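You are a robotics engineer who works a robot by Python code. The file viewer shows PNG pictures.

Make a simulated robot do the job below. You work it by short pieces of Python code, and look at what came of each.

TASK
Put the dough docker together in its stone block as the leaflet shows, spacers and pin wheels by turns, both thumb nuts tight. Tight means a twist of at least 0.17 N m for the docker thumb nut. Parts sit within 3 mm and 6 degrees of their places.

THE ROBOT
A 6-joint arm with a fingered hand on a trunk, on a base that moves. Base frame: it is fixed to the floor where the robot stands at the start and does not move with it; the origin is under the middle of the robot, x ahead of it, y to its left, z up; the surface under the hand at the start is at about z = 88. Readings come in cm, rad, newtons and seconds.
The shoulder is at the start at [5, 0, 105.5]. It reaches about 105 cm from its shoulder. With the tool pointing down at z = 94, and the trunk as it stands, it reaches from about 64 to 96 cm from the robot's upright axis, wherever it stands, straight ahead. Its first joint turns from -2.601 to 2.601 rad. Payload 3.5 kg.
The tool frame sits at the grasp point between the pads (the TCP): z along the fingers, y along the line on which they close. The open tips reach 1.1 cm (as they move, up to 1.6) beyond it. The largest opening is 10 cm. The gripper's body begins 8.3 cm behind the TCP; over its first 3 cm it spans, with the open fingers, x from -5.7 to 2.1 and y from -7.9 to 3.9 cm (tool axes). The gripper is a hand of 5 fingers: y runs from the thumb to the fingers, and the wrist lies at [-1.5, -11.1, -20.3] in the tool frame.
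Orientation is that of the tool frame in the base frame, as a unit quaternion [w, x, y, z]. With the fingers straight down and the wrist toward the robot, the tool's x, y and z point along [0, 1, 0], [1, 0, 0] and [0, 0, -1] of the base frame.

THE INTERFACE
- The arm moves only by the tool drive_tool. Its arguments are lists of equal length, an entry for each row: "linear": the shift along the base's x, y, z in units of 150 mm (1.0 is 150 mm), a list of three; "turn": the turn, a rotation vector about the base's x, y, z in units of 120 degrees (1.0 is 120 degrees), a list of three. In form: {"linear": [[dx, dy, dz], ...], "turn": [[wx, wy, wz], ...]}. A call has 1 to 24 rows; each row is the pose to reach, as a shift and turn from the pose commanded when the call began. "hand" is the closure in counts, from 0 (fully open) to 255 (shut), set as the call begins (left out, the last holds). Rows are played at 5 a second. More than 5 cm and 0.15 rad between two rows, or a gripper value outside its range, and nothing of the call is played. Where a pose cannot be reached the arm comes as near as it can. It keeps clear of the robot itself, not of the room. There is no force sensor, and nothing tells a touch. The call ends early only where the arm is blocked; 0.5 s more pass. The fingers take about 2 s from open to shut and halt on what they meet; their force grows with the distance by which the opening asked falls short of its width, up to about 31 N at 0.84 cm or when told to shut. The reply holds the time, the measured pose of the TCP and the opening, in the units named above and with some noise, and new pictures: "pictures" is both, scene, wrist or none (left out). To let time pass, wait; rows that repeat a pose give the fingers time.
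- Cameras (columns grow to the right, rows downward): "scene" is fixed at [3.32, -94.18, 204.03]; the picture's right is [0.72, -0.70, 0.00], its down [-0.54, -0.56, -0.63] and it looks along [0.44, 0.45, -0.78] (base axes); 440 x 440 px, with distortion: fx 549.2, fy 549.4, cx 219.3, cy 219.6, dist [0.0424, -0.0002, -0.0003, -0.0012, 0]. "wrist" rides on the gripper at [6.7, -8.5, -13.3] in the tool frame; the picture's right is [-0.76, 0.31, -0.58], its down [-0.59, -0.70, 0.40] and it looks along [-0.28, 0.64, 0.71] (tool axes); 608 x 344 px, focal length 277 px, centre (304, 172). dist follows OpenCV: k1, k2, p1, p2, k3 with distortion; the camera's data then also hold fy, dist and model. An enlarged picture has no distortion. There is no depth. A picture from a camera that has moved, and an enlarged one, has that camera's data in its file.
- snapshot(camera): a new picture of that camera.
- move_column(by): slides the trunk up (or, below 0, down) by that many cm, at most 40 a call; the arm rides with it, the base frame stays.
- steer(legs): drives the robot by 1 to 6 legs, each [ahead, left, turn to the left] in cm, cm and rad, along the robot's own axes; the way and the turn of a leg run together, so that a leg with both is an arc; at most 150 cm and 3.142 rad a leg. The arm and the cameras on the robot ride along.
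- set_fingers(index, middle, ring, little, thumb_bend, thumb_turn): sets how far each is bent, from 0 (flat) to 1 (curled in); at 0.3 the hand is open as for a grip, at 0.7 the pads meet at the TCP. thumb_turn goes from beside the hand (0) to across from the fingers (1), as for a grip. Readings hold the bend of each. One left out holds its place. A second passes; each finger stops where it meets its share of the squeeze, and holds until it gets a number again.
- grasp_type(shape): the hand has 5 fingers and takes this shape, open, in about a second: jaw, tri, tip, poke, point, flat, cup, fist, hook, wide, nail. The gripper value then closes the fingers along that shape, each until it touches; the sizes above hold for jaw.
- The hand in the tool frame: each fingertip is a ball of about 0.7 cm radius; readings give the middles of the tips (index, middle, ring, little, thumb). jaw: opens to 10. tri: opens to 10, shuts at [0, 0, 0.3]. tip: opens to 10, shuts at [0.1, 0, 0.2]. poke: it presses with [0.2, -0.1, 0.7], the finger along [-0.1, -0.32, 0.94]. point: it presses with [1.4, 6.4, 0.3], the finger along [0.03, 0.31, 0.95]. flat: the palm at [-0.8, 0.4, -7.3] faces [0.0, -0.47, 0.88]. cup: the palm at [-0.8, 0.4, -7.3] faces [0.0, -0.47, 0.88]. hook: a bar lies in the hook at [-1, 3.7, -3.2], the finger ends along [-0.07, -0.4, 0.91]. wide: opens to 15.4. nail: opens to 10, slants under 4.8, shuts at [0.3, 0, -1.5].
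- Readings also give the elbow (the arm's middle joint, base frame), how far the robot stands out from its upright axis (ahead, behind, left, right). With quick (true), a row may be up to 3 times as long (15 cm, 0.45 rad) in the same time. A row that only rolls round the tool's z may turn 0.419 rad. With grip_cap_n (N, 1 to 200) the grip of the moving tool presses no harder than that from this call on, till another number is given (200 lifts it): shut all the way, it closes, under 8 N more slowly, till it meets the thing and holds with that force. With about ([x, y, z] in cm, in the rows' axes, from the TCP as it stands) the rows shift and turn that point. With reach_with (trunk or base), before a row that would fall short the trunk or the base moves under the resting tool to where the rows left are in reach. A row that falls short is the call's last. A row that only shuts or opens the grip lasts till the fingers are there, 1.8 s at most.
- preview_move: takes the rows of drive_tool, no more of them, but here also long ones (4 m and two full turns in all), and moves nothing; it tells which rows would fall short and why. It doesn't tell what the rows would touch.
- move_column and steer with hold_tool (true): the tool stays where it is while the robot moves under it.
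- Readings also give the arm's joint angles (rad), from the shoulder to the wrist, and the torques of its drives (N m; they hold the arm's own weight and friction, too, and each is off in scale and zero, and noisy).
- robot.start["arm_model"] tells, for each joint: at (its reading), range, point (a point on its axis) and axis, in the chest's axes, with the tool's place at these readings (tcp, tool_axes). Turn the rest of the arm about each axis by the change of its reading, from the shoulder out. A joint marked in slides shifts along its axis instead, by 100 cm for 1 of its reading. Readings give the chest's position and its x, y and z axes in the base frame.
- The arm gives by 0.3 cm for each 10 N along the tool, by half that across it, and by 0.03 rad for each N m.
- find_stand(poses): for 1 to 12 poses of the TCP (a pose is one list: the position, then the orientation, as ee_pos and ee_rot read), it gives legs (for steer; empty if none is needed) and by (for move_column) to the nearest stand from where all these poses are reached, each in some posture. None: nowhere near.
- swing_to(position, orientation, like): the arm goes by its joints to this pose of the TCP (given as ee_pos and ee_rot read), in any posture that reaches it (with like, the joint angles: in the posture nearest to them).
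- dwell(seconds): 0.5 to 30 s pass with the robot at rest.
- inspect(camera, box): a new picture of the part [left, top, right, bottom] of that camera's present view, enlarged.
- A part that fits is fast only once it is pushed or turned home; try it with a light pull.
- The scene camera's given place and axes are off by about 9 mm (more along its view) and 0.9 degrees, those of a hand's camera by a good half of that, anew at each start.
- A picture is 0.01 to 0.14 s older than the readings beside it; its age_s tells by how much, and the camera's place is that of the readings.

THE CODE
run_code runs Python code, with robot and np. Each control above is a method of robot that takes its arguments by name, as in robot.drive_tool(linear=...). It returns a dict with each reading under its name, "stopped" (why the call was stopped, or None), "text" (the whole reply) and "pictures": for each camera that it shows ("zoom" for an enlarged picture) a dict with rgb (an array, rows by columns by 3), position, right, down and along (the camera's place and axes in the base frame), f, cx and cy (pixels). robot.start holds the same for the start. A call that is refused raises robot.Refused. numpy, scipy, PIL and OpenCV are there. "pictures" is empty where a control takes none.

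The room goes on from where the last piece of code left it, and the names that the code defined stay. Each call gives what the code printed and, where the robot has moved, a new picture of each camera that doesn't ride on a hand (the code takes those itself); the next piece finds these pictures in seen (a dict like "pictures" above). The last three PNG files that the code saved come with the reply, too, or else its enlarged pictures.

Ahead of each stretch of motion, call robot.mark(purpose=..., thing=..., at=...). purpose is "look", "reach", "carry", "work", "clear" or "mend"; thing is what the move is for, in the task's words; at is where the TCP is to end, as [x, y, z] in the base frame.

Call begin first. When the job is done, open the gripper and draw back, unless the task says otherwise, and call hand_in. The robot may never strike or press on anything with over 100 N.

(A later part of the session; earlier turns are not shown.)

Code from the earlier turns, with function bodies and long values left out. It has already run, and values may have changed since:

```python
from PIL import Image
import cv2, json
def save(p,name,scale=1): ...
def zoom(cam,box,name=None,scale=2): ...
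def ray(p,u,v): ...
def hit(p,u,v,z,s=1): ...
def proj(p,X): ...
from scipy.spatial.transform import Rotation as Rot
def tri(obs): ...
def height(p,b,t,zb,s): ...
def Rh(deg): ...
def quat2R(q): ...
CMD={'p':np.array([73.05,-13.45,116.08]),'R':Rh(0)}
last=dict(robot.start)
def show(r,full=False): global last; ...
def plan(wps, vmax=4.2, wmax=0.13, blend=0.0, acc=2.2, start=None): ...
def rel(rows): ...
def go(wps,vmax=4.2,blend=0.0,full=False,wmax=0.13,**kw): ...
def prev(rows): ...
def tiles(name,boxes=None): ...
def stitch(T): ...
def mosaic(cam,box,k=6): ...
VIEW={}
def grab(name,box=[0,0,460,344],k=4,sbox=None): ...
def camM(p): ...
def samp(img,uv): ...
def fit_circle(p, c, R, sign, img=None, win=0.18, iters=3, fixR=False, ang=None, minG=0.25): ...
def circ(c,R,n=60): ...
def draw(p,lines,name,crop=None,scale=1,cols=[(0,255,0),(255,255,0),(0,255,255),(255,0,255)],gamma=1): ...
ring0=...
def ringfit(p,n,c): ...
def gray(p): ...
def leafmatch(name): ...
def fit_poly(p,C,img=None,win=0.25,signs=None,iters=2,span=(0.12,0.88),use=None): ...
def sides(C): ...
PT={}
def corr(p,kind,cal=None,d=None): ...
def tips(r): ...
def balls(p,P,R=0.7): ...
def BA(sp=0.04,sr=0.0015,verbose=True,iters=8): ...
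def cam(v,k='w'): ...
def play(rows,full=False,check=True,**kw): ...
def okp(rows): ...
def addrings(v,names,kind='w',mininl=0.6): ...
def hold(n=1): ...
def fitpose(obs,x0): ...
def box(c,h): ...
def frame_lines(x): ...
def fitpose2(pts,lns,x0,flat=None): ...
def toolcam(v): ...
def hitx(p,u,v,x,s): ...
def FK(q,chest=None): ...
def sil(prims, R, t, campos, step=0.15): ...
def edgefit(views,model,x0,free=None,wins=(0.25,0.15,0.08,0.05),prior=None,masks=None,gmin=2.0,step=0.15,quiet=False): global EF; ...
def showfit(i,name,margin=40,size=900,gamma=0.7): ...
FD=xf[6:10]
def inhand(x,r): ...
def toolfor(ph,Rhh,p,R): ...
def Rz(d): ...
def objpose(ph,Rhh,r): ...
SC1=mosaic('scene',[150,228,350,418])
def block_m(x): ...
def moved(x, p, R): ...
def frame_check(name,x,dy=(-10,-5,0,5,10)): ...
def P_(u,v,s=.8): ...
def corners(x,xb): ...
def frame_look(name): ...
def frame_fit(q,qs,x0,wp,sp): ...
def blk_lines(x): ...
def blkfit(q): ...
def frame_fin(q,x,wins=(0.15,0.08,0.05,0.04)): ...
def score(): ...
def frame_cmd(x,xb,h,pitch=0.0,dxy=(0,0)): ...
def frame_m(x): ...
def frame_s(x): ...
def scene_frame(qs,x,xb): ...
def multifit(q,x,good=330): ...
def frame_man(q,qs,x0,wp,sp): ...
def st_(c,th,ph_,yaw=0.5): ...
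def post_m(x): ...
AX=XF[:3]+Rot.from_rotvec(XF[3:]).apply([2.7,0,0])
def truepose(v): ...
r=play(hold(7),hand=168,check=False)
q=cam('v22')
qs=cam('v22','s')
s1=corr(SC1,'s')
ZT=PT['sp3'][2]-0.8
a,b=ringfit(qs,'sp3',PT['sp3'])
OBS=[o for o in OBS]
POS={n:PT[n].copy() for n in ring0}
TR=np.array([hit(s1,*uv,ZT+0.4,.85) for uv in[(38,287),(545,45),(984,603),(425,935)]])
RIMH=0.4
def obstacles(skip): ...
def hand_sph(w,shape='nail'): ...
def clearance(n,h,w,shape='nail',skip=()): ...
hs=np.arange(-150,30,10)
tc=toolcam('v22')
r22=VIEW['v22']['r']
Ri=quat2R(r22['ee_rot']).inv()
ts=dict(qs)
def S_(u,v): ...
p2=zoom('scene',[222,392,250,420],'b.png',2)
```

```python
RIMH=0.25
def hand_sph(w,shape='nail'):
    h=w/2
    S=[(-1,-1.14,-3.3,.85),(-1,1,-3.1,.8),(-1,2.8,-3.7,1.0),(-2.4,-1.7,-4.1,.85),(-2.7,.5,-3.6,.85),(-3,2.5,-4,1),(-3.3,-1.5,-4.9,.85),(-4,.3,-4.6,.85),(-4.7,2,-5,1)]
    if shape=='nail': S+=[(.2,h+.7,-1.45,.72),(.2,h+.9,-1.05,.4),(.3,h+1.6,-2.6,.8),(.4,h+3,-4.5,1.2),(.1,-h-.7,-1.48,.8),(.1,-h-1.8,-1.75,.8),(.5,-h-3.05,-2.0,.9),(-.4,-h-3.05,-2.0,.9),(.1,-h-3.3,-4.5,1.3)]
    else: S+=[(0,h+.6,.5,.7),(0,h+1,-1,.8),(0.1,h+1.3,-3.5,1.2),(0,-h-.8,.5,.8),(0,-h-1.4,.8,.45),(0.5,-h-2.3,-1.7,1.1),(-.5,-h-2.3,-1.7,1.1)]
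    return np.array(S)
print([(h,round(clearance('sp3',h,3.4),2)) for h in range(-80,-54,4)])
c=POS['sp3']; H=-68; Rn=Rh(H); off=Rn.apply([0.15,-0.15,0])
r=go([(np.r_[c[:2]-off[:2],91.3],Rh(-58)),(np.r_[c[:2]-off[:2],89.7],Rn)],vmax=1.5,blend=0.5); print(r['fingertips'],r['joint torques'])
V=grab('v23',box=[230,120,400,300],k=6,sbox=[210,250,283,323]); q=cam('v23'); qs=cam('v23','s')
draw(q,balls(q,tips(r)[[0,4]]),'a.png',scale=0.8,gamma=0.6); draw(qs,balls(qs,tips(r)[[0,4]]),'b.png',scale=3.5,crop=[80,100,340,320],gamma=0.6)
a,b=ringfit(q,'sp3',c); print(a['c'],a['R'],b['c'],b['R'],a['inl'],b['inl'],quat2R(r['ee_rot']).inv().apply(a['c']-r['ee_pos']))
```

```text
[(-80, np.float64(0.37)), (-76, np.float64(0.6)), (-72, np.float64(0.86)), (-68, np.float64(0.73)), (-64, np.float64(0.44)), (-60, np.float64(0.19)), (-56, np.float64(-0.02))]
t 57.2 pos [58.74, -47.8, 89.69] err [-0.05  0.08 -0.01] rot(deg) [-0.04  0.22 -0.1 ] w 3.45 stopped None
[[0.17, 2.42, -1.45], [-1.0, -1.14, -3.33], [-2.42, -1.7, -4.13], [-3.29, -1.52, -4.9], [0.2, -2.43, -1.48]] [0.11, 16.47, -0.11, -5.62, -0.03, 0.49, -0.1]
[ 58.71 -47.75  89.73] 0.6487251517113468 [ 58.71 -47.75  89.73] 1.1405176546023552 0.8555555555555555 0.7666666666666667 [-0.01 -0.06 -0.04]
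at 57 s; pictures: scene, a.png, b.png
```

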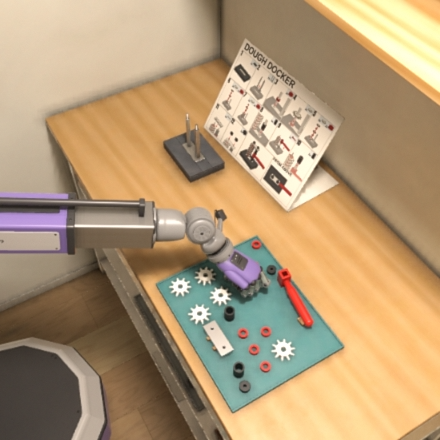

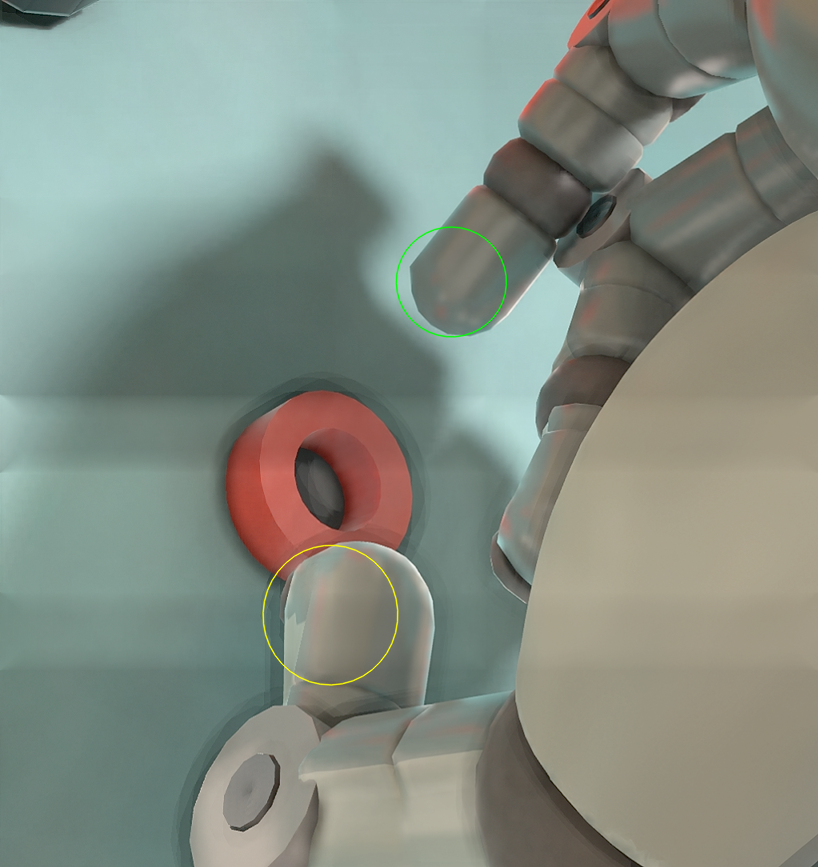

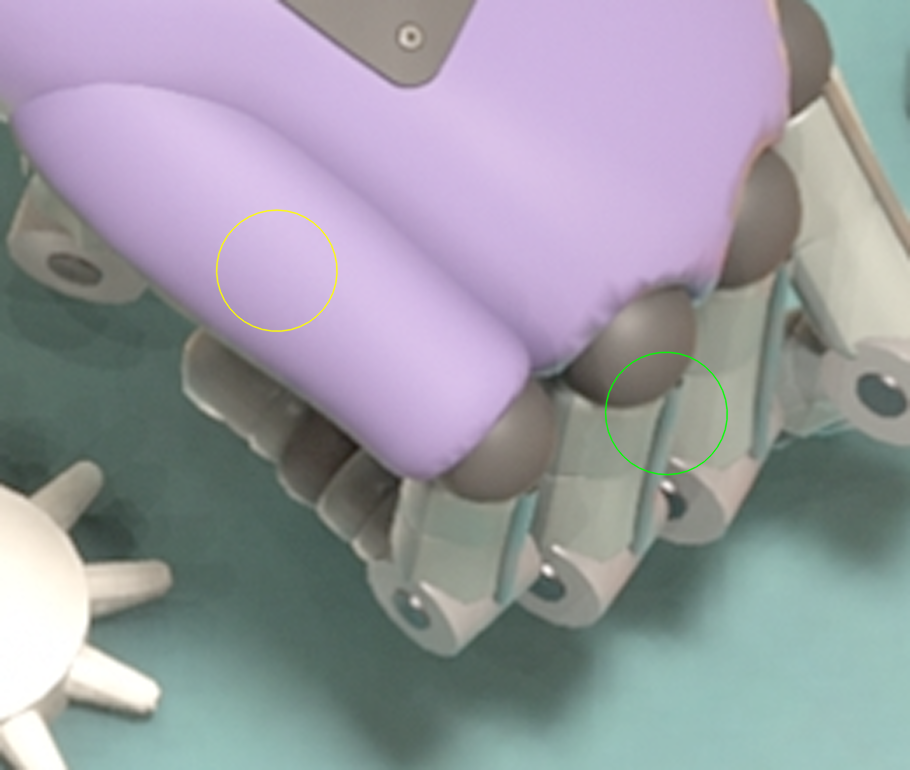

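```python
r=go([(CMD['p']+Rn.apply([-0.05,0.05,0])+[0,0,-1.65],None)],vmax=0.7); print(r['fingertips'],r['joint torques'])
V=grab('v24',box=[230,120,400,300],k=6); q=cam('v24')
draw(q,balls(q,tips(r)[[0,4]]),'a.png',scale=0.8,gamma=0.6)
a,b=ringfit(q,'sp3',c); print(a['c'],a['R'],b['c'],b['R'],a['inl'],b['inl'],quat2R(r['ee_rot']).inv().apply(a['c']-r['ee_pos']))
```

```text
t 58.3 pos [58.99, -47.83, 88.16] err [0.23 0.12 0.11] rot(deg) [-0.11 -0.02  0.15] w 3.47 stopped None
[[0.24, 2.49, -1.56], [-1.0, -1.14, -3.33], [-2.42, -1.7, -4.13], [-3.29, -1.52, -4.9], [0.2, -2.43, -1.48]] [0.43, 13.09, -0.38, -6.53, 0.12, -0.07, -0.22]
[ 58.71 -47.57  89.73] 0.6489942024198176 [ 58.71 -47.57  89.73] 1.1393588989982806 0.8333333333333334 0.8888888888888888 [-0.16 -0.34 -1.57]
at 58 s; pictures: scene, a.png
```

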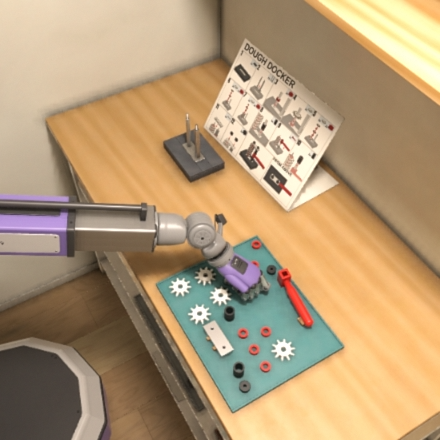

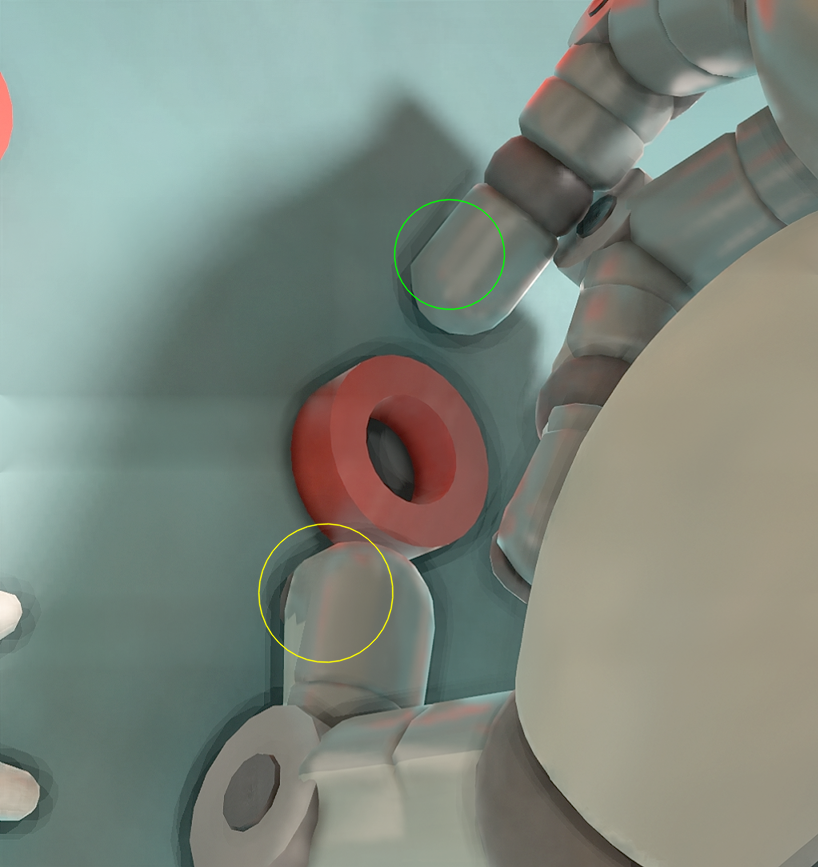

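```python
CT=[]
for v,V in VIEW.items():
    p=V['w']; rr=V['r']; Ri=quat2R(rr['ee_rot']).inv(); CT.append(np.r_[Ri.apply(np.array(p['position'])-rr['ee_pos']),(Ri*Rot.from_matrix(camM(p))).as_rotvec()])
CT=np.array(CT); print(np.round(CT[:,:3],2).tolist()); CT=np.median(CT,0); print(CT)
def tcam(p):
    M=Rot.from_rotvec(CT[3:]).as_matrix(); q=dict(p); q.update(position=CT[:3],right=M[:,0],down=M[:,1],along=M[:,2]); return corr(q,'w')
r=play(hold(1),hand=255,grip_cap_n=5,check=False); print(r['fingertips'],r['joint torques'])
V=grab('v25',box=[230,120,400,300],k=6); tc=tcam(V['w'])
draw(tc,balls(tc,np.array(r['fingertips'])[[0,4]]),'a.png',scale=0.8,gamma=0.6)
```

```text
[[6.54, -8.53, -13.09], [6.69, -8.58, -13.25], [6.56, -8.63, -13.2], [6.7, -8.57, -13.15], [6.7, -8.59, -13.15], [6.76, -8.35, -13.33], [6.62, -8.5, -13.16], [6.59, -8.49, -13.19], [6.71, -8.58, -13.27], [6.88, -8.56, -13.16], [6.78, -8.49, -13.33], [6.78, -8.49, -13.33], [6.62, -8.61, -13.32], [6.97, -8.52, -13.22], [6.81, -8.57, -13.23], [6.81, -8.42, -13.13], [7.0, -8.54, -13.16], [6.91, -8.48, -13.17], [6.75, -8.56, -13.34], [6.91, -8.55, -13.21], [6.93, -8.42, -13.17], [6.8, -8.72, -13.02], [6.65, -8.61, -13.26], [6.61, -8.58, -13.25], [6.6, -8.58, -13.25], [6.52, -8.47, -13.2], [6.38, -8.64, -13.2]]
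[  6.71  -8.56 -13.2   -0.66   0.79   2.42]
t 60.1 pos [58.95, -47.83, 88.14] err [0.19 0.12 0.09] rot(deg) [-0.11 -0.02  0.15] w 1.7 stopped None
[[0.35, 1.55, -1.45], [-0.75, -1.51, -3.92], [-2.31, -1.9, -4.74], [-3.13, -1.86, -5.65], [0.33, -1.66, -1.54]] [-0.48, 14.05, -0.41, -6.23, 0.2, -0.1, -0.1]
at 60 s; pictures: scene, a.png
```

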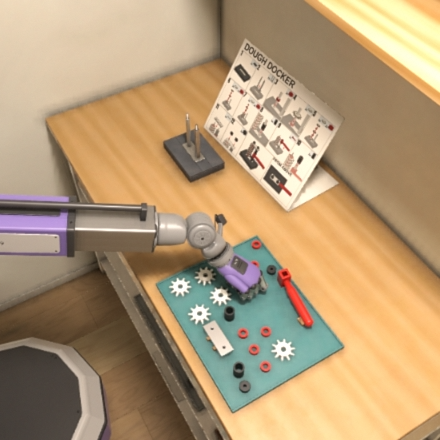

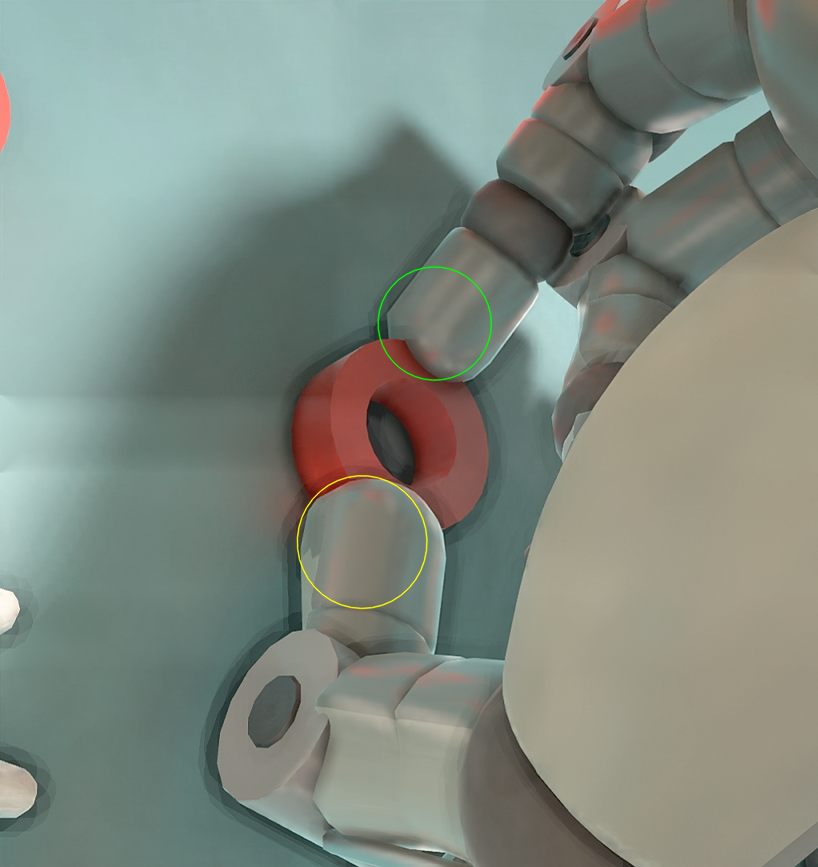

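```python
robot.mark(purpose='carry',thing='spacer',at=[AX[0],AX[1],100.5])
r=go([(CMD['p']+[0,0,2.5],None)],vmax=0.8); print(r['fingertips'],r['joint torques'])
V=grab('v26',box=[230,120,400,300],k=6); tc=tcam(V['w'])
draw(tc,balls(tc,np.array(r['fingertips'])[[0,4]]),'a.png',scale=0.8,gamma=0.6)
```

```text
t 61.3 pos [58.86, -47.79, 90.54] err [ 0.1   0.16 -0.01] rot(deg) [0.11 0.02 0.15] w 1.64 stopped None
[[0.26, 1.53, -1.43], [-0.81, -1.6, -4.71], [-2.31, -1.87, -5.35], [-3.23, -1.7, -6.04], [0.33, -1.66, -1.54]] [-1.09, 16.32, -0.27, -6.16, 0.05, 0.26, -0.08]
at 61 s; pictures: scene, a.png
```

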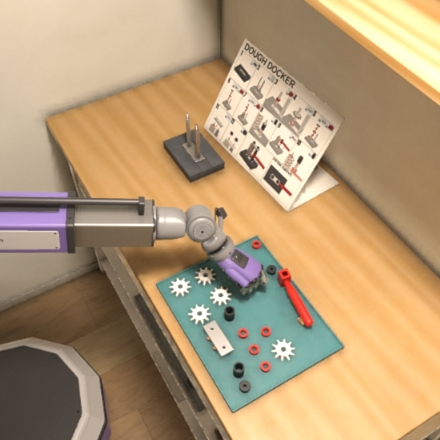

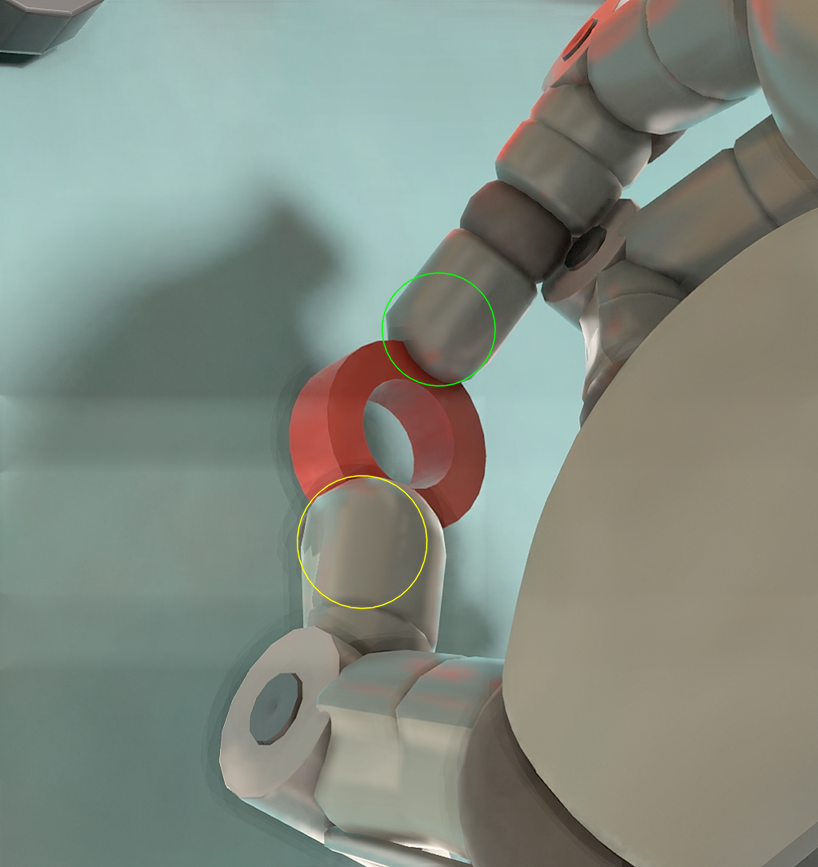

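```python
CT[:3]=[6.71,-8.54,-13.25]
def hcam(p):
    # hand camera in hand axes: x along the fingers' side (tool y), y left (tool x), z up
    q=tcam(p); R=Rh(0)
    for k in('position','right','down','along'): q[k]=R.apply(q[k])
    return q
def ring_m(Ro=1.15,Ri=.65,h=.8):
    return lambda x:[('circ',[0,0,0],Ro),('circ',[0,0,0],Ri),('near',[0,0,-h],Ro),('far',[0,0,-h],Ri),('cyl',[0,0,-h],[0,0,0],Ro)]
def colmask(p,kind):
    im=p['rgb'].astype(float); 
    if kind=='red': m=(im[...,0]>1.55*im[...,1])&(im[...,0]>35)
    return m
def nofinger(p,r,extra=0.0):
    # mask of picture points that the thumb or index covers
    F=Rh(0).apply(np.array(r['fingertips'])); M=np.zeros(p['rgb'].shape[:2],np.uint8)
    for a,b in ((F[4]+[0,-.15,0],F[4]+[-3,-.15,.5]),(F[0]+[0,-.1,0],F[0]+[1.2,-.1,1.6])):
        for t in np.linspace(0,1,12):
            X=a+(b-a)*t; u=proj(p,X); cv2.circle(M,(int(u[0]),int(u[1])),int((0.84+extra)*p['f']/((X-p['position'])@p['along'])),1,-1)
    return lambda uv,P: M[np.clip(uv[:,1].astype(int),0,M.shape[0]-1),np.clip(uv[:,0].astype(int),0,M.shape[1]-1)]==0
def held_ring(p,r,x0=None,model=ring_m()):
    h=hcam(p); x0=np.r_[-0.05,0.1,1.5,0,0,0] if x0 is None else x0
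    x=edgefit([h],model,x0,free=[0,1,2,3,4],wins=(0.25,0.15,0.08,0.05,0.04),masks=[nofinger(h,r)],step=0.08,gmin=0.8)
    print('in hand',x[:3],'tilt',np.degrees(x[3:5])); return x
xr=held_ring(V['w'],last); showfit(0,'a.png',size=600)
STUD=AX+[0,0,FD[3]]; print(STUD)
def over(xr,target,zbot,head,h=.8,level=True):
    R=Rh(head); 
    Rz_=Rz(head)
    if level: R=Rz_*Rot.from_rotvec(np.r_[-xr[3:5],0])*Rh(0); Rz_=R*Rh(0).inv()
    c=xr[:3]+Rot.from_rotvec(xr[3:6]).apply([0,0,-h])
    return np.r_[target[:2],zbot]-Rz_.apply(c),R
```

```text
edges [208] inl 1.0 med 0.004 sd [0.013, 0.009, 0.018, 0.004, 0.004]
in hand [-0.02  0.17  1.49] tilt [-0.11 -1.86]
[ 82.24  -2.7  103.54]
at 61 s; pictures: a.png
```

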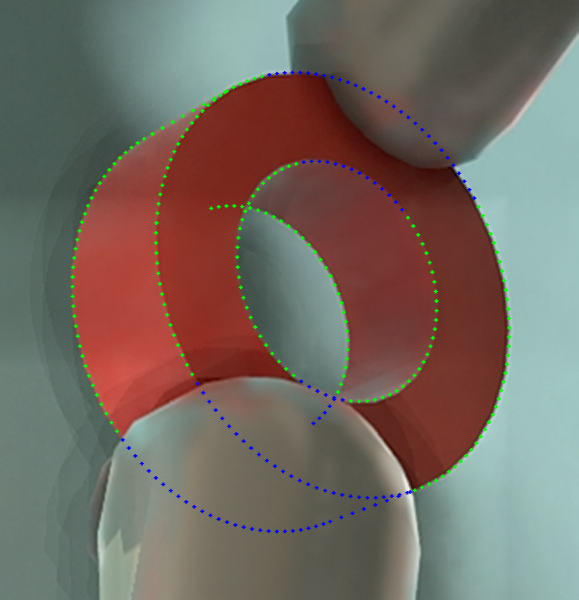

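```python
HP=-15
p_,R_=over(xr,STUD,STUD[2]+0.5,HP); print(p_)
r=go([(CMD['p']+[1.5,3,5],Rh(-60)),(p_+[-4,-9,1.3],Rh(-20)),(p_+[0,0,0.9],R_,2.5),(p_,R_,0.8)],blend=1.5); print(r['fingertips'],r['joint torques'])
V=grab('v27',box=[160,130,380,320],k=6,sbox=[155,95,228,168]); 
xr=held_ring(V['w'],last,xr)
def posts_m(x):
    L,W,a,H=FD
    return [('cyl',[0,0,-9],[0,0,-2.3],.6),('cyl',[0,0,-1.6],[0,0,-.2],.295)]
h=hcam(V['w']); 
def to_hand(X):
    Q=(CMD['R']*Rh(0).inv()).inv(); return Q.apply(np.array(X)-CMD['p']),Q
s0,Q=to_hand(STUD); print('expected stud',s0)
draw(h,[circ(s0,.2),circ(s0-[0,0,1.85],.45),circ(s0-[0,0,FD[3]],.6),circ(xr[:3],.65)],'a.png',gamma=0.7,scale=0.8)
qs=cam('v27','s'); draw(qs,[STUD],'b.png',scale=2)
```

```text
[ 82.17  -2.86 103.35]
t 65.8 pos [82.08, -2.81, 103.38] err [-0.09  0.05  0.03] rot(deg) [-0.45 -0.07 -0.36] w 1.61 stopped None
[[0.26, 1.53, -1.43], [-0.81, -1.6, -4.71], [-2.31, -1.87, -5.35], [-3.15, -1.66, -6.15], [0.33, -1.66, -1.54]] [-0.08, 18.0, -0.69, -0.14, 0.28, 0.45, -0.15]
edges [201] inl 1.0 med 0.004 sd [0.014, 0.009, 0.019, 0.004, 0.004]
in hand [-0.01  0.17  1.47] tilt [-0.46 -2.74]
expected stud [0.03 0.17 0.19]
at 66 s; pictures: scene, a.png, b.png
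```

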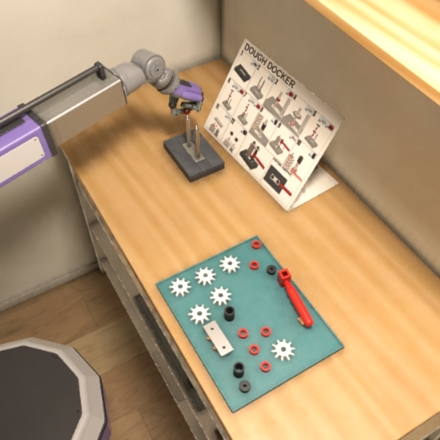

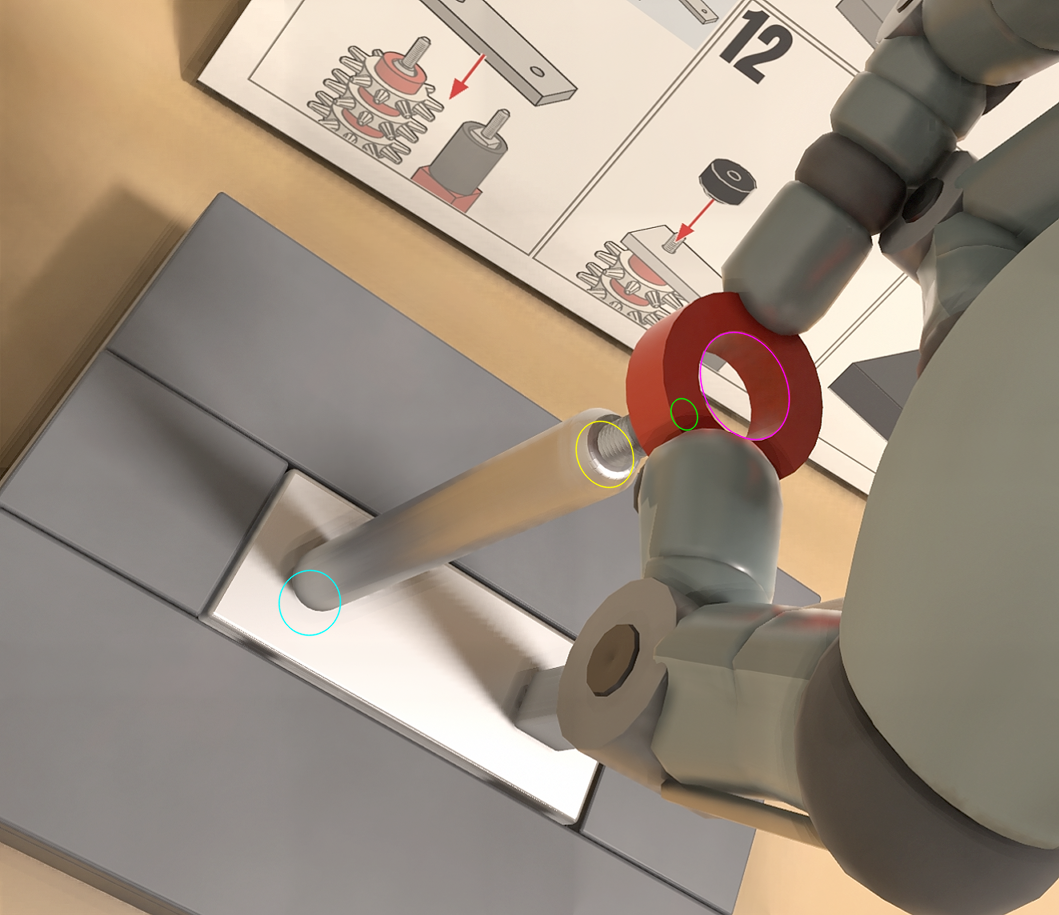

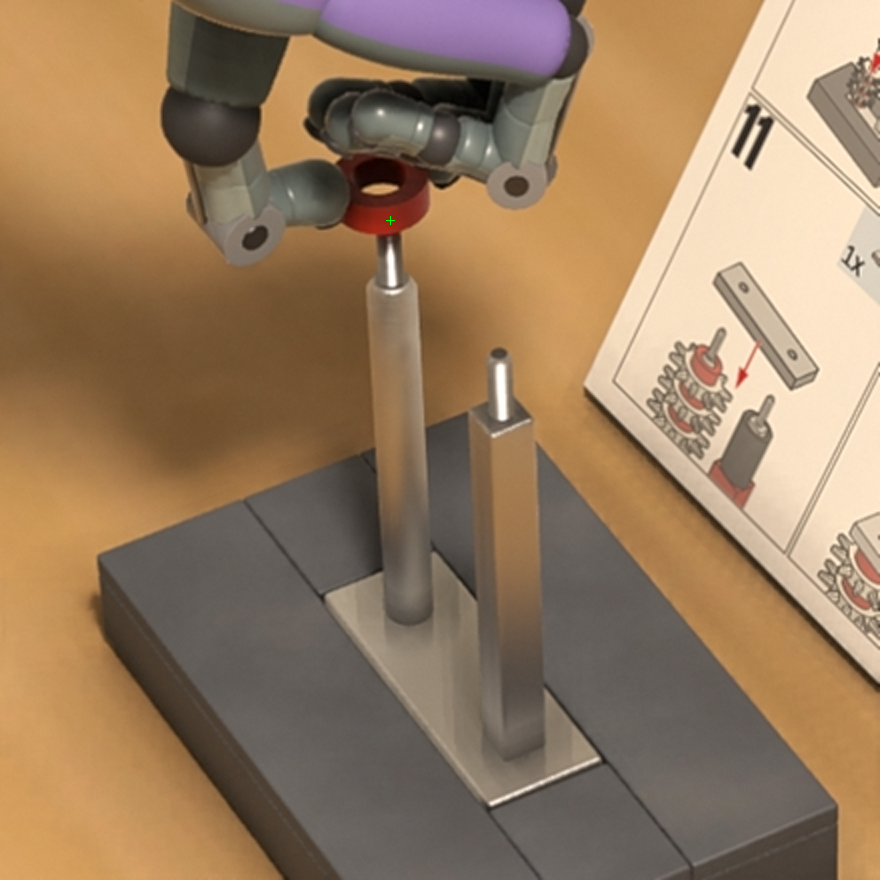

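```python
def hand2world(V,x):
    h=hcam(V['w']); q=corr(V['w'],'w'); Q=Rot.from_matrix(camM(q)@camM(h).T)
    return np.r_[q['position']+Q.apply(x[:3]-h['position']),(Q*Rot.from_rotvec(x[3:6])).as_rotvec()]
def lat(p,X):
    d=(np.array(X)-p['position'])[:2]; d/=np.linalg.norm(d); return np.array([-d[1],d[0],0]),np.r_[d,0]
def fit_lat(p,X,model,R=None,mask=None,dof2=False,wins=(0.3,0.15,0.08,0.05),step=0.1):
    n,d=lat(p,X); X=np.array(X,float); v=X-p['position']; v/=np.linalg.norm(v); up=np.cross(v,n)
    pri=(lambda y:np.array([((y[:3]-X)@v)/0.05]*12)) if dof2 else (lambda y:np.array([((y[:3]-X)@d)/0.05]*12))
    x=edgefit([p],model,np.r_[X,np.zeros(3) if R is None else R],free=[0,1,2] if dof2 else [0,1],prior=pri,wins=wins,masks=[mask],step=step,gmin=0.8,quiet=True)
    return x,n,score()
def align(V,xr,model,h=.8,zlow=-6,post=None,smodel=None,stud=None,pics=True):
    stud=STUD if stud is None else stud
    q=corr(V['w'],'w'); qs=corr(V['s'],'s'); xw=hand2world(V,xr); Rw=Rot.from_rotvec(xw[3:]); cb=xw[:3]+Rw.apply([0,0,-h])
    pm=post or (lambda x:[('cyl',[0,0,zlow],[0,0,-2.3],.6)])
    aw,nw,s1=fit_lat(q,stud,pm); i1=showfit(0,None,size=450,margin=120)
    as_,ns,s2=fit_lat(qs,stud,pm); 
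    xs,_,s3=fit_lat(qs,xw[:3],smodel or model,R=xw[3:],dof2=True); i2=showfit(0,None,size=450,margin=30); cs=xs[:3]+Rw.apply([0,0,-h])
    ew,es=(cb-aw[:3])@nw,(cs-as_[:3])@ns
    e=np.linalg.solve([nw[:2],ns[:2]],[ew,es])
    print('lat w %.3f s %.3f'%(ew,es),'offset',e,'bottom z',round(cb[2]-stud[2],2),'scores',s1,s2,s3,'tilt',np.degrees(np.cross([0,0,1],Rw.apply([0,0,1])))[:2],'axle s',round((as_[:3]-stud)@ns,3))
    if pics:
        H=max(i1.shape[0],i2.shape[0]); Image.fromarray(np.hstack([np.pad(i,((0,H-i.shape[0]),(0,0),(0,0))) for i in(i1,i2)])).save('c.png')
    return e,cb[2]-stud[2]
sm=lambda x:[('circ',[0,0,0],.65),('near',[0,0,0],1.15),('near',[0,0,-.8],1.15),('cyl',[0,0,-.8],[0,0,0],1.15)]
e,zb=align(V,xr,ring_m(),smodel=sm)
```

```text
lat w -0.003 s 0.125 offset [-0.08  0.1 ] bottom z 0.41 scores 63 68 74 tilt [-1.   -0.78] axle s 0.058
at 66 s; pictures: c.png
```

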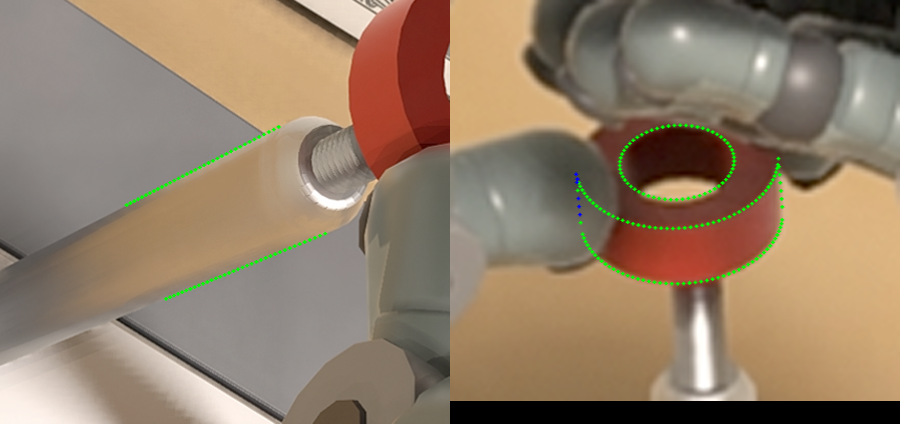

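```python
def lookpost(name,xr,model,sm,h=.8,**kw):
    V=grab(name,box=[215,140,370,285],k=6,sbox=[155,95,228,168]); xr=held_ring(V['w'],last,xr,model); e,zb=align(V,xr,model,h=h,smodel=sm,**kw); return xr,e,zb
r=go([(CMD['p']+np.r_[-e,-0.3],None),(CMD['p']+np.r_[-e,-(zb+1.55)],None)],vmax=0.7); print(r['joint torques'])
xr,e,zb=lookpost('v28',xr,ring_m(),sm)
```

```text
t 66.7 pos [82.17, -2.99, 101.47] err [-0.08 -0.03  0.08] rot(deg) [-0.45 -0.07 -0.36] w 1.61 stopped None
[0.09, 17.94, -0.96, -1.21, 0.34, 0.52, -0.15]
edges [194] inl 0.98 med 0.003 sd [0.014, 0.009, 0.019, 0.004, 0.005]
in hand [-0.02  0.18  1.47] tilt [-0.46 -2.48]
lat w 0.000 s -0.338 offset [ 0.21 -0.27] bottom z -1.52 scores 31 61 24 tilt [-0.94 -0.49] axle s 0.058
at 67 s; pictures: scene, c.png
```

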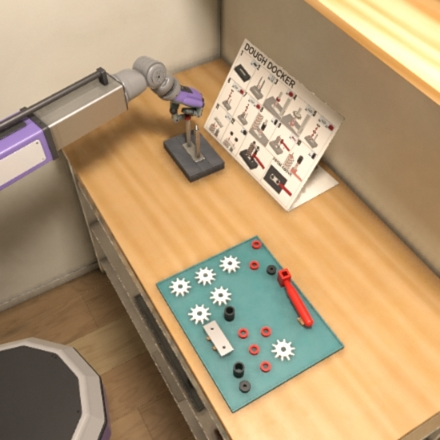

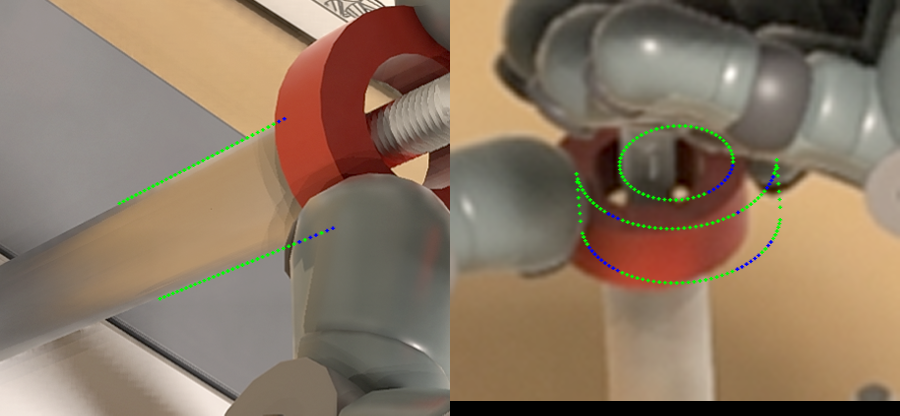

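```python
def align(V,xr,model,h=.8,zlow=-6,post=None,smodel=None,stud=None,pics=True):
    stud=STUD if stud is None else stud
    q=corr(V['w'],'w'); qs=corr(V['s'],'s'); xw=hand2world(V,xr); Rw=Rot.from_rotvec(xw[3:]); cb=xw[:3]+Rw.apply([0,0,-h])
    pm=post or (lambda x:[('cyl',[0,0,zlow],[0,0,-2.3],.6)])
    nw,_=lat(q,stud); best=None
    for dn in(0,-.2,.2,-.4,.4):
        aw,nw_,s1=fit_lat(q,stud+dn*nw,pm,wins=(0.15,0.08,0.05))
        if best is None or s1>best[1]: best=(aw,s1,showfit(0,None,size=450,margin=120))
    aw,s1,i1=best
    as_,ns,s2=fit_lat(qs,stud,pm,wins=(0.2,0.1,0.05)); best=None
    for dn in(0,-.15,.15,-.3,.3):
      for dz in(0,-.2,.2):
        xs,_,s3=fit_lat(qs,np.r_[as_[:2],xw[2]+dz]+dn*ns,smodel or model,R=xw[3:],dof2=True,wins=(0.12,0.07,0.05))
        if best is None or s3>best[1]: best=(xs,s3,showfit(0,None,size=450,margin=30))
    xs,s3,i2=best; cs=xs[:3]+Rw.apply([0,0,-h])
    ew,es=(cb-aw[:3])@nw,(cs-as_[:3])@ns
    e=np.linalg.solve([nw[:2],ns[:2]],[ew,es])
    o,d=ray(qs,*proj(qs,cs)); P=as_[:2]+e; zs=(o+d*((P-o[:2])@d[:2])/(d[:2]@d[:2]))[2]-stud[2]
    print('lat w %.3f s %.3f'%(ew,es),'offset',e,'bottom z',round(cb[2]-stud[2],2),round(zs,2),'scores',s1,s2,s3,'tilt',np.degrees(np.cross([0,0,1],Rw.apply([0,0,1])))[:2],'axle s',round((as_[:3]-stud)@ns,3))
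    if pics:
        H=max(i1.shape[0],i2.shape[0]); Image.fromarray(np.hstack([np.pad(i,((0,H-i.shape[0]),(0,0),(0,0))) for i in(i1,i2)])).save('c.png')
    return e,(cb[2]-stud[2]+2*zs)/3
e,zb=align(VIEW['v28'],xr,ring_m(),smodel=sm)
```

```text
lat w 0.000 s 0.018 offset [-0.01  0.01] bottom z -1.52 -1.46 scores 30 61 72 tilt [-0.94 -0.49] axle s 0.058
at 67 s; pictures: c.png
```

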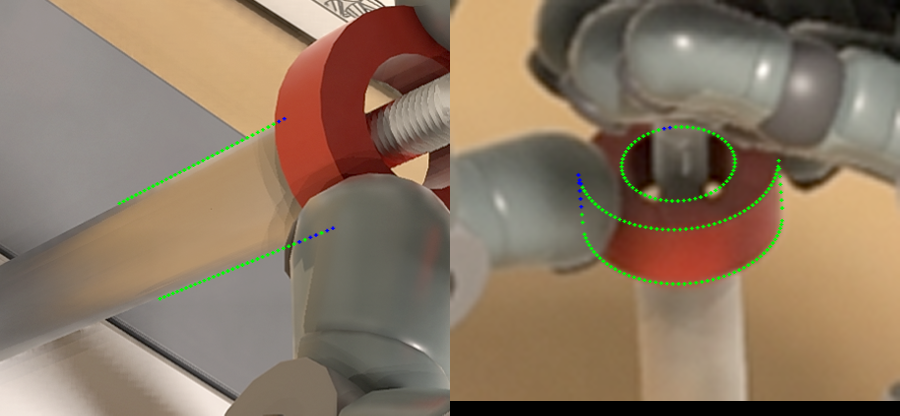

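```python
r=go([(CMD['p']+np.r_[-e,-(zb+2.6)],None)],vmax=0.5); print(r['joint torques'])
robot.mark(purpose='clear',thing='spacer',at=list(CMD['p']+[0,0,3.8]))
r=play(hold(1),hand=166,check=False); print(r['fingertips'])
V=grab('v29',box=[160,130,380,320],k=5,sbox=[155,100,228,173]); draw(cam('v29'),[],'a.png',gamma=0.7,scale=0.8); draw(cam('v29','s'),[],'b.png',scale=2)
```

```text
t 67.7 pos [82.19, -3.05, 100.33] err [-0.07 -0.08  0.06] rot(deg) [-0.45 -0.07 -0.36] w 1.61 stopped None
[0.2, 17.43, -0.72, -1.67, 0.22, 0.52, -0.18]
t 69.5 pos [82.19, -3.06, 100.32] err [-0.07 -0.09  0.05] rot(deg) [-0.45 -0.07 -0.36] w 3.43 stopped None
[[0.15, 2.48, -1.43], [-0.86, -1.2, -3.34], [-2.32, -1.67, -4.08], [-3.35, -1.57, -4.93], [0.15, -2.5, -1.56]]
at 69 s; pictures: scene, a.png, b.png
```

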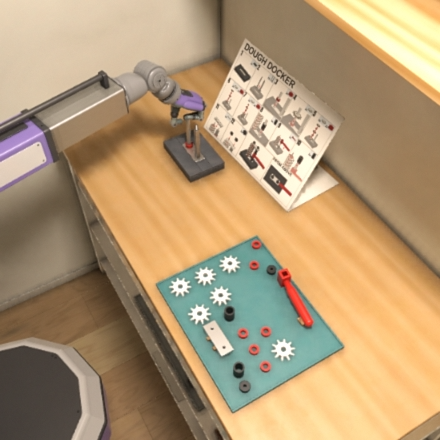

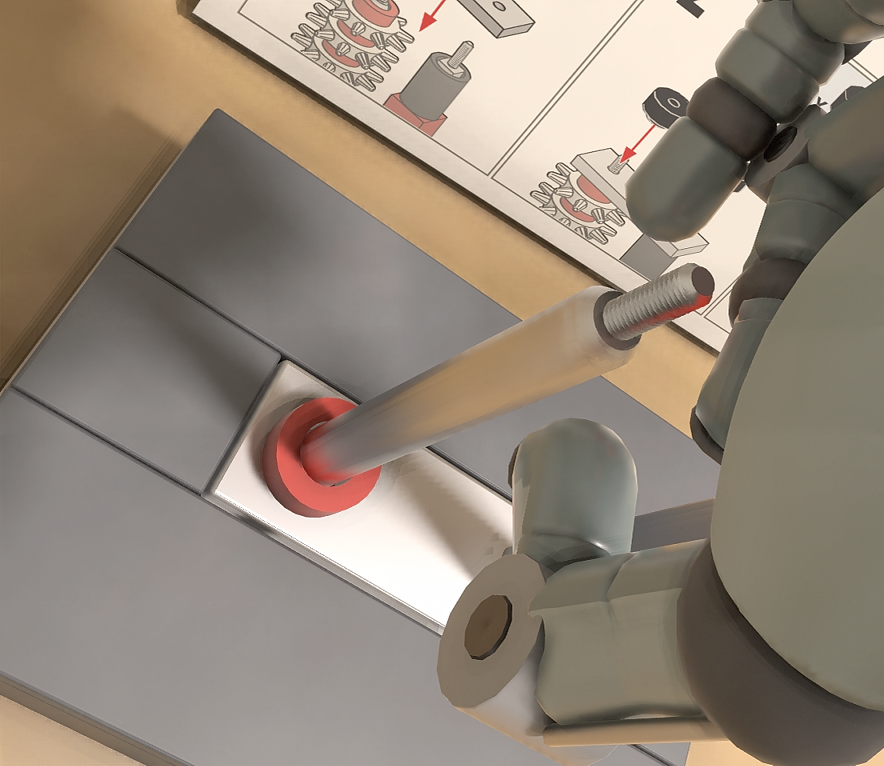

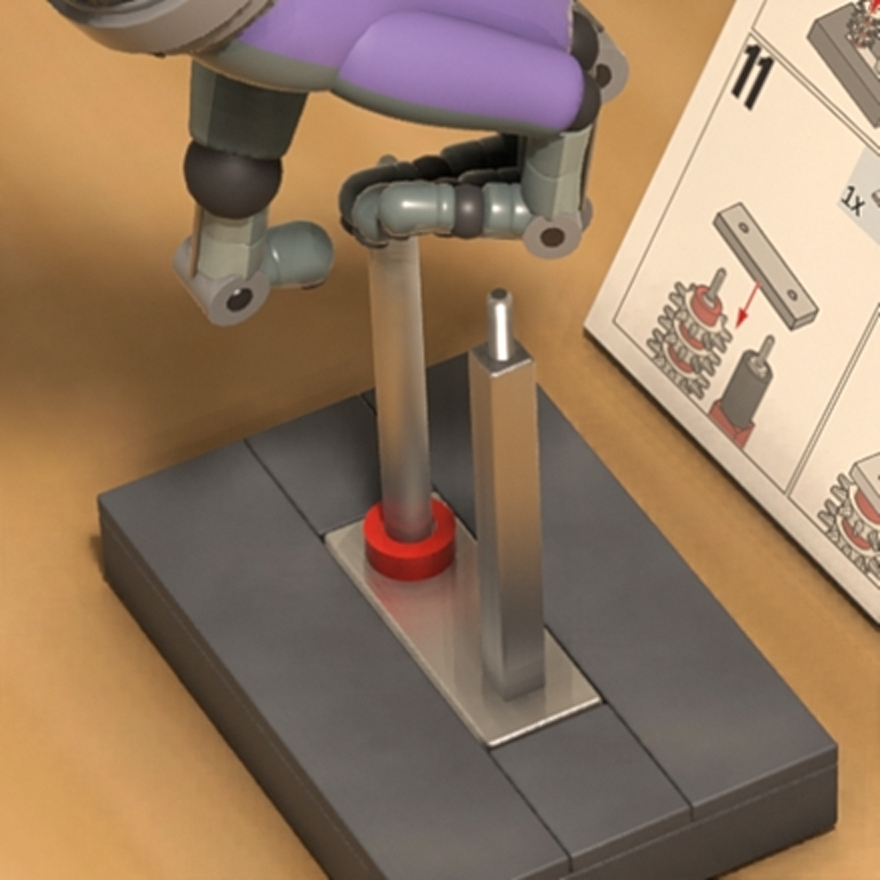

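```python
del POS['sp3']
def pinphase(p,c,zt):
    a=np.linspace(0,2*np.pi,360,endpoint=False); tot=0
    for rr in(2.1,2.3,2.5):
        X=np.c_[c[0]+rr*np.cos(a),c[1]+rr*np.sin(a),np.full(360,zt-0.36)]; I=samp(p['rgb'][...,0].astype(float),proj(p,X)); tot+=(I*np.exp(1j*10*a)).sum()
    return np.degrees(np.angle(tot))/10
s1=corr(SC1,'s'); PH={n:pinphase(s1,POS[n],POS[n][2]) for n in POS if n[0]=='w'}; print(PH)
def reach_ok(P,h):
    R=Rh(h); W=np.array(P)+R.apply([-1.5,-11.1,-20.3])-[5,0,120.75]; d=np.linalg.norm(W); az=np.degrees(np.arctan2(W[1],W[0])); rel_=(h-az+180)%360-180
    return 48.6<d<80.5 and -105<rel_<70
def options(n,skip=()):
    hs=range(-150,31,3) if n[0]!='w' else [PH[n]+18+36*k for k in range(-5,2)]
    return [(round(float(h),1),round(float(clearance(n,h,3.4 if n[0]!='w' else 4.7,skip=skip)),2)) for h in hs if reach_ok(np.r_[POS[n][:2],88.2],h)]
import itertools
rem=[n for n in POS if n[0]=='w' or n[:2]=='sp']; done=[]; PLAN=[]
for k in range(12):
    best=None
    for n in rem:
        if (n[0]=='w')!=(k%2==0): continue
        for h,cl in options(n,done):
            sc=min(cl,0.45)-abs(h+25)*0.002
            if best is None or sc>best[0]: best=(sc,n,h,cl)
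    print(best); PLAN.append(best[1:]); rem.remove(best[1]); done.append(best[1])
print(options('sp1',[n for n in done if n!='sp1']))
```

```text
{'w1': np.float64(-8.684904517865377), 'w2': np.float64(3.4388556821437506), 'w3': np.float64(3.4271770614613617), 'w4': np.float64(3.5806205835633103), 'w5': np.float64(-8.658186100496867), 'w6': np.float64(-1.1203346746946758)}
(0.3572, 'w2', 21.4, 0.59)
(0.41200000000000003, 'sp2', -6.0, 0.48)
(0.4292, 'w3', -14.6, 2.85)
(0.368, 'sp7', -66.0, 0.6)
(0.43820000000000003, 'w6', -19.1, 0.67)
(0.35, 'sp5', -75.0, 0.53)
(0.3272, 'w4', -86.4, 0.49)
(0.23, 'sp4', -135.0, 0.45)
(0.19660000000000002, 'w5', -26.7, 0.2)
(0.23, 'sp6', -135.0, 0.57)
(0.13140000000000002, 'w1', 9.3, 0.2)
(0.018000000000000002, 'sp1', -24.0, 0.02)
[(-126.0, -0.22), (-123.0, -0.22), (-120.0, -0.22), (-117.0, -0.22), (-114.0, -0.22), (-111.0, -0.22), (-108.0, -0.22), (-105.0, -0.22), (-102.0, -0.22), (-99.0, -0.22), (-96.0, -0.22), (-93.0, -0.22), (-90.0, -0.22), (-87.0, -0.22), (-84.0, -0.22), (-81.0, -0.21), (-78.0, -0.21), (-75.0, -0.19), (-72.0, -0.21), (-69.0, -0.25), (-66.0, -0.25), (-63.0, -0.25), (-60.0, -0.25), (-57.0, -0.24), (-54.0, -0.19), (-51.0, -0.17), (-48.0, -0.15), (-45.0, -0.14), (-42.0, -0.12), (-39.0, -0.08), (-36.0, -0.07), (-33.0, -0.04), (-30.0, -0.02), (-27.0, -0.01), (-24.0, 0.02), (-21.0, 0.02), (-18.0, 0.03), (-15.0, 0.03), (-12.0, 0.03), (-9.0, 0.03), (-6.0, 0.01), (-3.0, -0.0), (0.0, -0.02), (3.0, -0.05), (6.0, -0.06), (9.0, -0.1), (12.0, -0.12), (15.0, -0.14), (18.0, -0.16), (21.0, -0.17), (24.0, -0.21), (27.0, -0.24)]
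at 69 s; pictures: none, as the robot has not moved
```

```python
def wheel_m(x): return [('circ',[0,0,0],1.7),('circ',[0,0,0],.65),('far',[0,0,-.8],.65)]
def reach(n,h,hand,thing,z=89.8,lift=4.0,via=True):
    c=POS[n]; R=Rh(h); off=Rz(h).apply([-0.05,0.12,0]); P=np.r_[c[:2]-off[:2],z]; p0=CMD['p'].copy()
    robot.mark(purpose='reach',thing=thing,at=[float(P[0]),float(P[1]),88.1])
    d=(P-p0)*[1,1,0]; d/=np.linalg.norm(d); h0=(CMD['R']*Rh(0).inv()).as_euler('ZYX',degrees=True)[0]
    W=[(p0+[0,0,lift],None,2.0),(p0+d*9+[0,0,lift+0.6],Rh(h0+(h-h0)*.15)),(P-d*3+[0,0,6],R),(P+[0,0,2.5],R,2.5),(P,R,1.3)]
    r=go(W,blend=1.0,hand=hand,wmax=0.14); print(r['fingertips'][0],r['fingertips'][4],r['joint torques'][1]); return r
def see_part(name,n,model,zt):
    V=grab(name,box=[205,135,375,300],k=6); h=hcam(V['w']); x0,Q=to_hand(np.r_[POS[n][:2],zt]); best=None
    for dx,dy in((0,0),(.2,0),(-.2,0),(0,.2),(0,-.2)):
        x=edgefit([h],model,np.r_[x0+[dx,dy,0],0,0,0],free=[0,1,2],wins=(0.25,0.12,0.06,0.04),masks=[nofinger(h,last)],step=0.08,gmin=0.8,quiet=True); s=score()
        if best is None or s>best[0]: best=(s,x,showfit(0,None,size=700,margin=130))
        if s>0.85*EF[0][2][2].sum(): break
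    s,x,im=best; Image.fromarray(im).save('a.png'); print('part in hand',x[:3],'expected',x0,'score',s)
    if n[0]=='w': ph_=pinphase(h,x[:3],x[2]); print('gap angle',(ph_+18+18)%36-18)
    return x
n,h='w2',21.4
r=reach(n,h,135,'pin wheel'); xp=see_part('v30',n,wheel_m,ZT+.8)
```

```text
t 74.1 pos [54.38, -38.7, 89.95] err [ 0.18 -0.11  0.15] rot(deg) [-0.25  0.03 -0.05] w 4.74 stopped None
[0.15, 3.06, -1.4] [0.13, -3.09, -1.3] 14.97
part in hand [-0.12  0.19 -0.16] expected [-0.05  0.12 -0.07] score 263
gap angle -0.2138978501504809
at 74 s; pictures: scene, a.png
```

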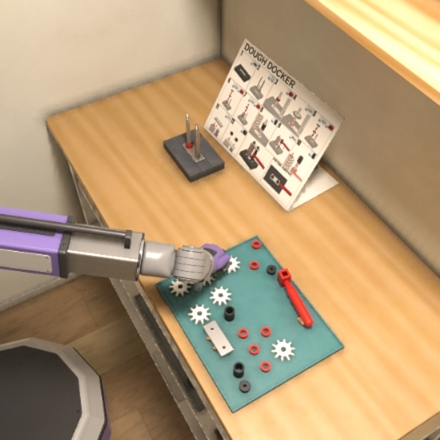

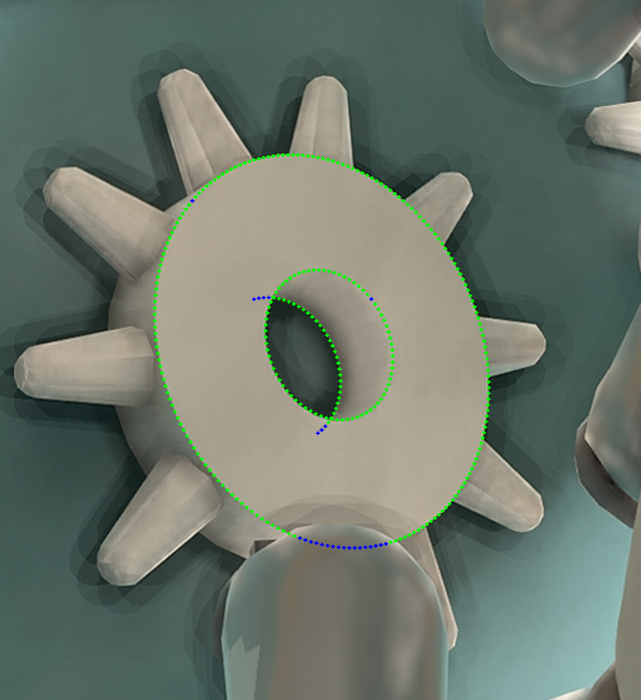

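```python
def grasp(xp,name,ztop=1.58,want=(-0.05,0.15),cap=5):
    Q=CMD['R']*Rh(0).inv(); d=Q.apply([xp[0]-want[0],xp[1]-want[1],0]); dz=ztop-xp[2]; t0=last['joint torques'][1]
    r=go([(CMD['p']+d+[0,0,-0.4],None),(CMD['p']+d+[0,0,-dz],None)],vmax=0.7); print('contact torque',round(t0-r['joint torques'][1],1))
    r=play(hold(1),hand=255,grip_cap_n=cap,check=False); print(r['fingertips'][0],r['fingertips'][4],round(t0-r['joint torques'][1],1))
    return grab(name,box=[215,135,375,290],k=6)
V=grasp(xp,'v31'); xr=held_ring(V['w'],last,None,wheel_m); showfit(0,'a.png',size=800,margin=170);
```

```text
t 75.0 pos [54.14, -38.62, 88.24] err [ 0.01 -0.04  0.18] rot(deg) [-0.35  0.1  -0.05] w 4.7 stopped None
contact torque 4.0
t 75.9 pos [54.16, -38.57, 88.3] err [0.03 0.01 0.24] rot(deg) [-0.13 -0.19 -0.05] w 3.75 stopped None
[0.19, 2.69, -1.47] [0.21, -2.43, -1.38] 3.3
edges [270] inl 0.92 med 0.004 sd [0.014, 0.009, 0.018, 0.003, 0.003]
in hand [0.36 0.12 1.51] tilt [0.86 1.38]
at 76 s; pictures: scene, a.png
```

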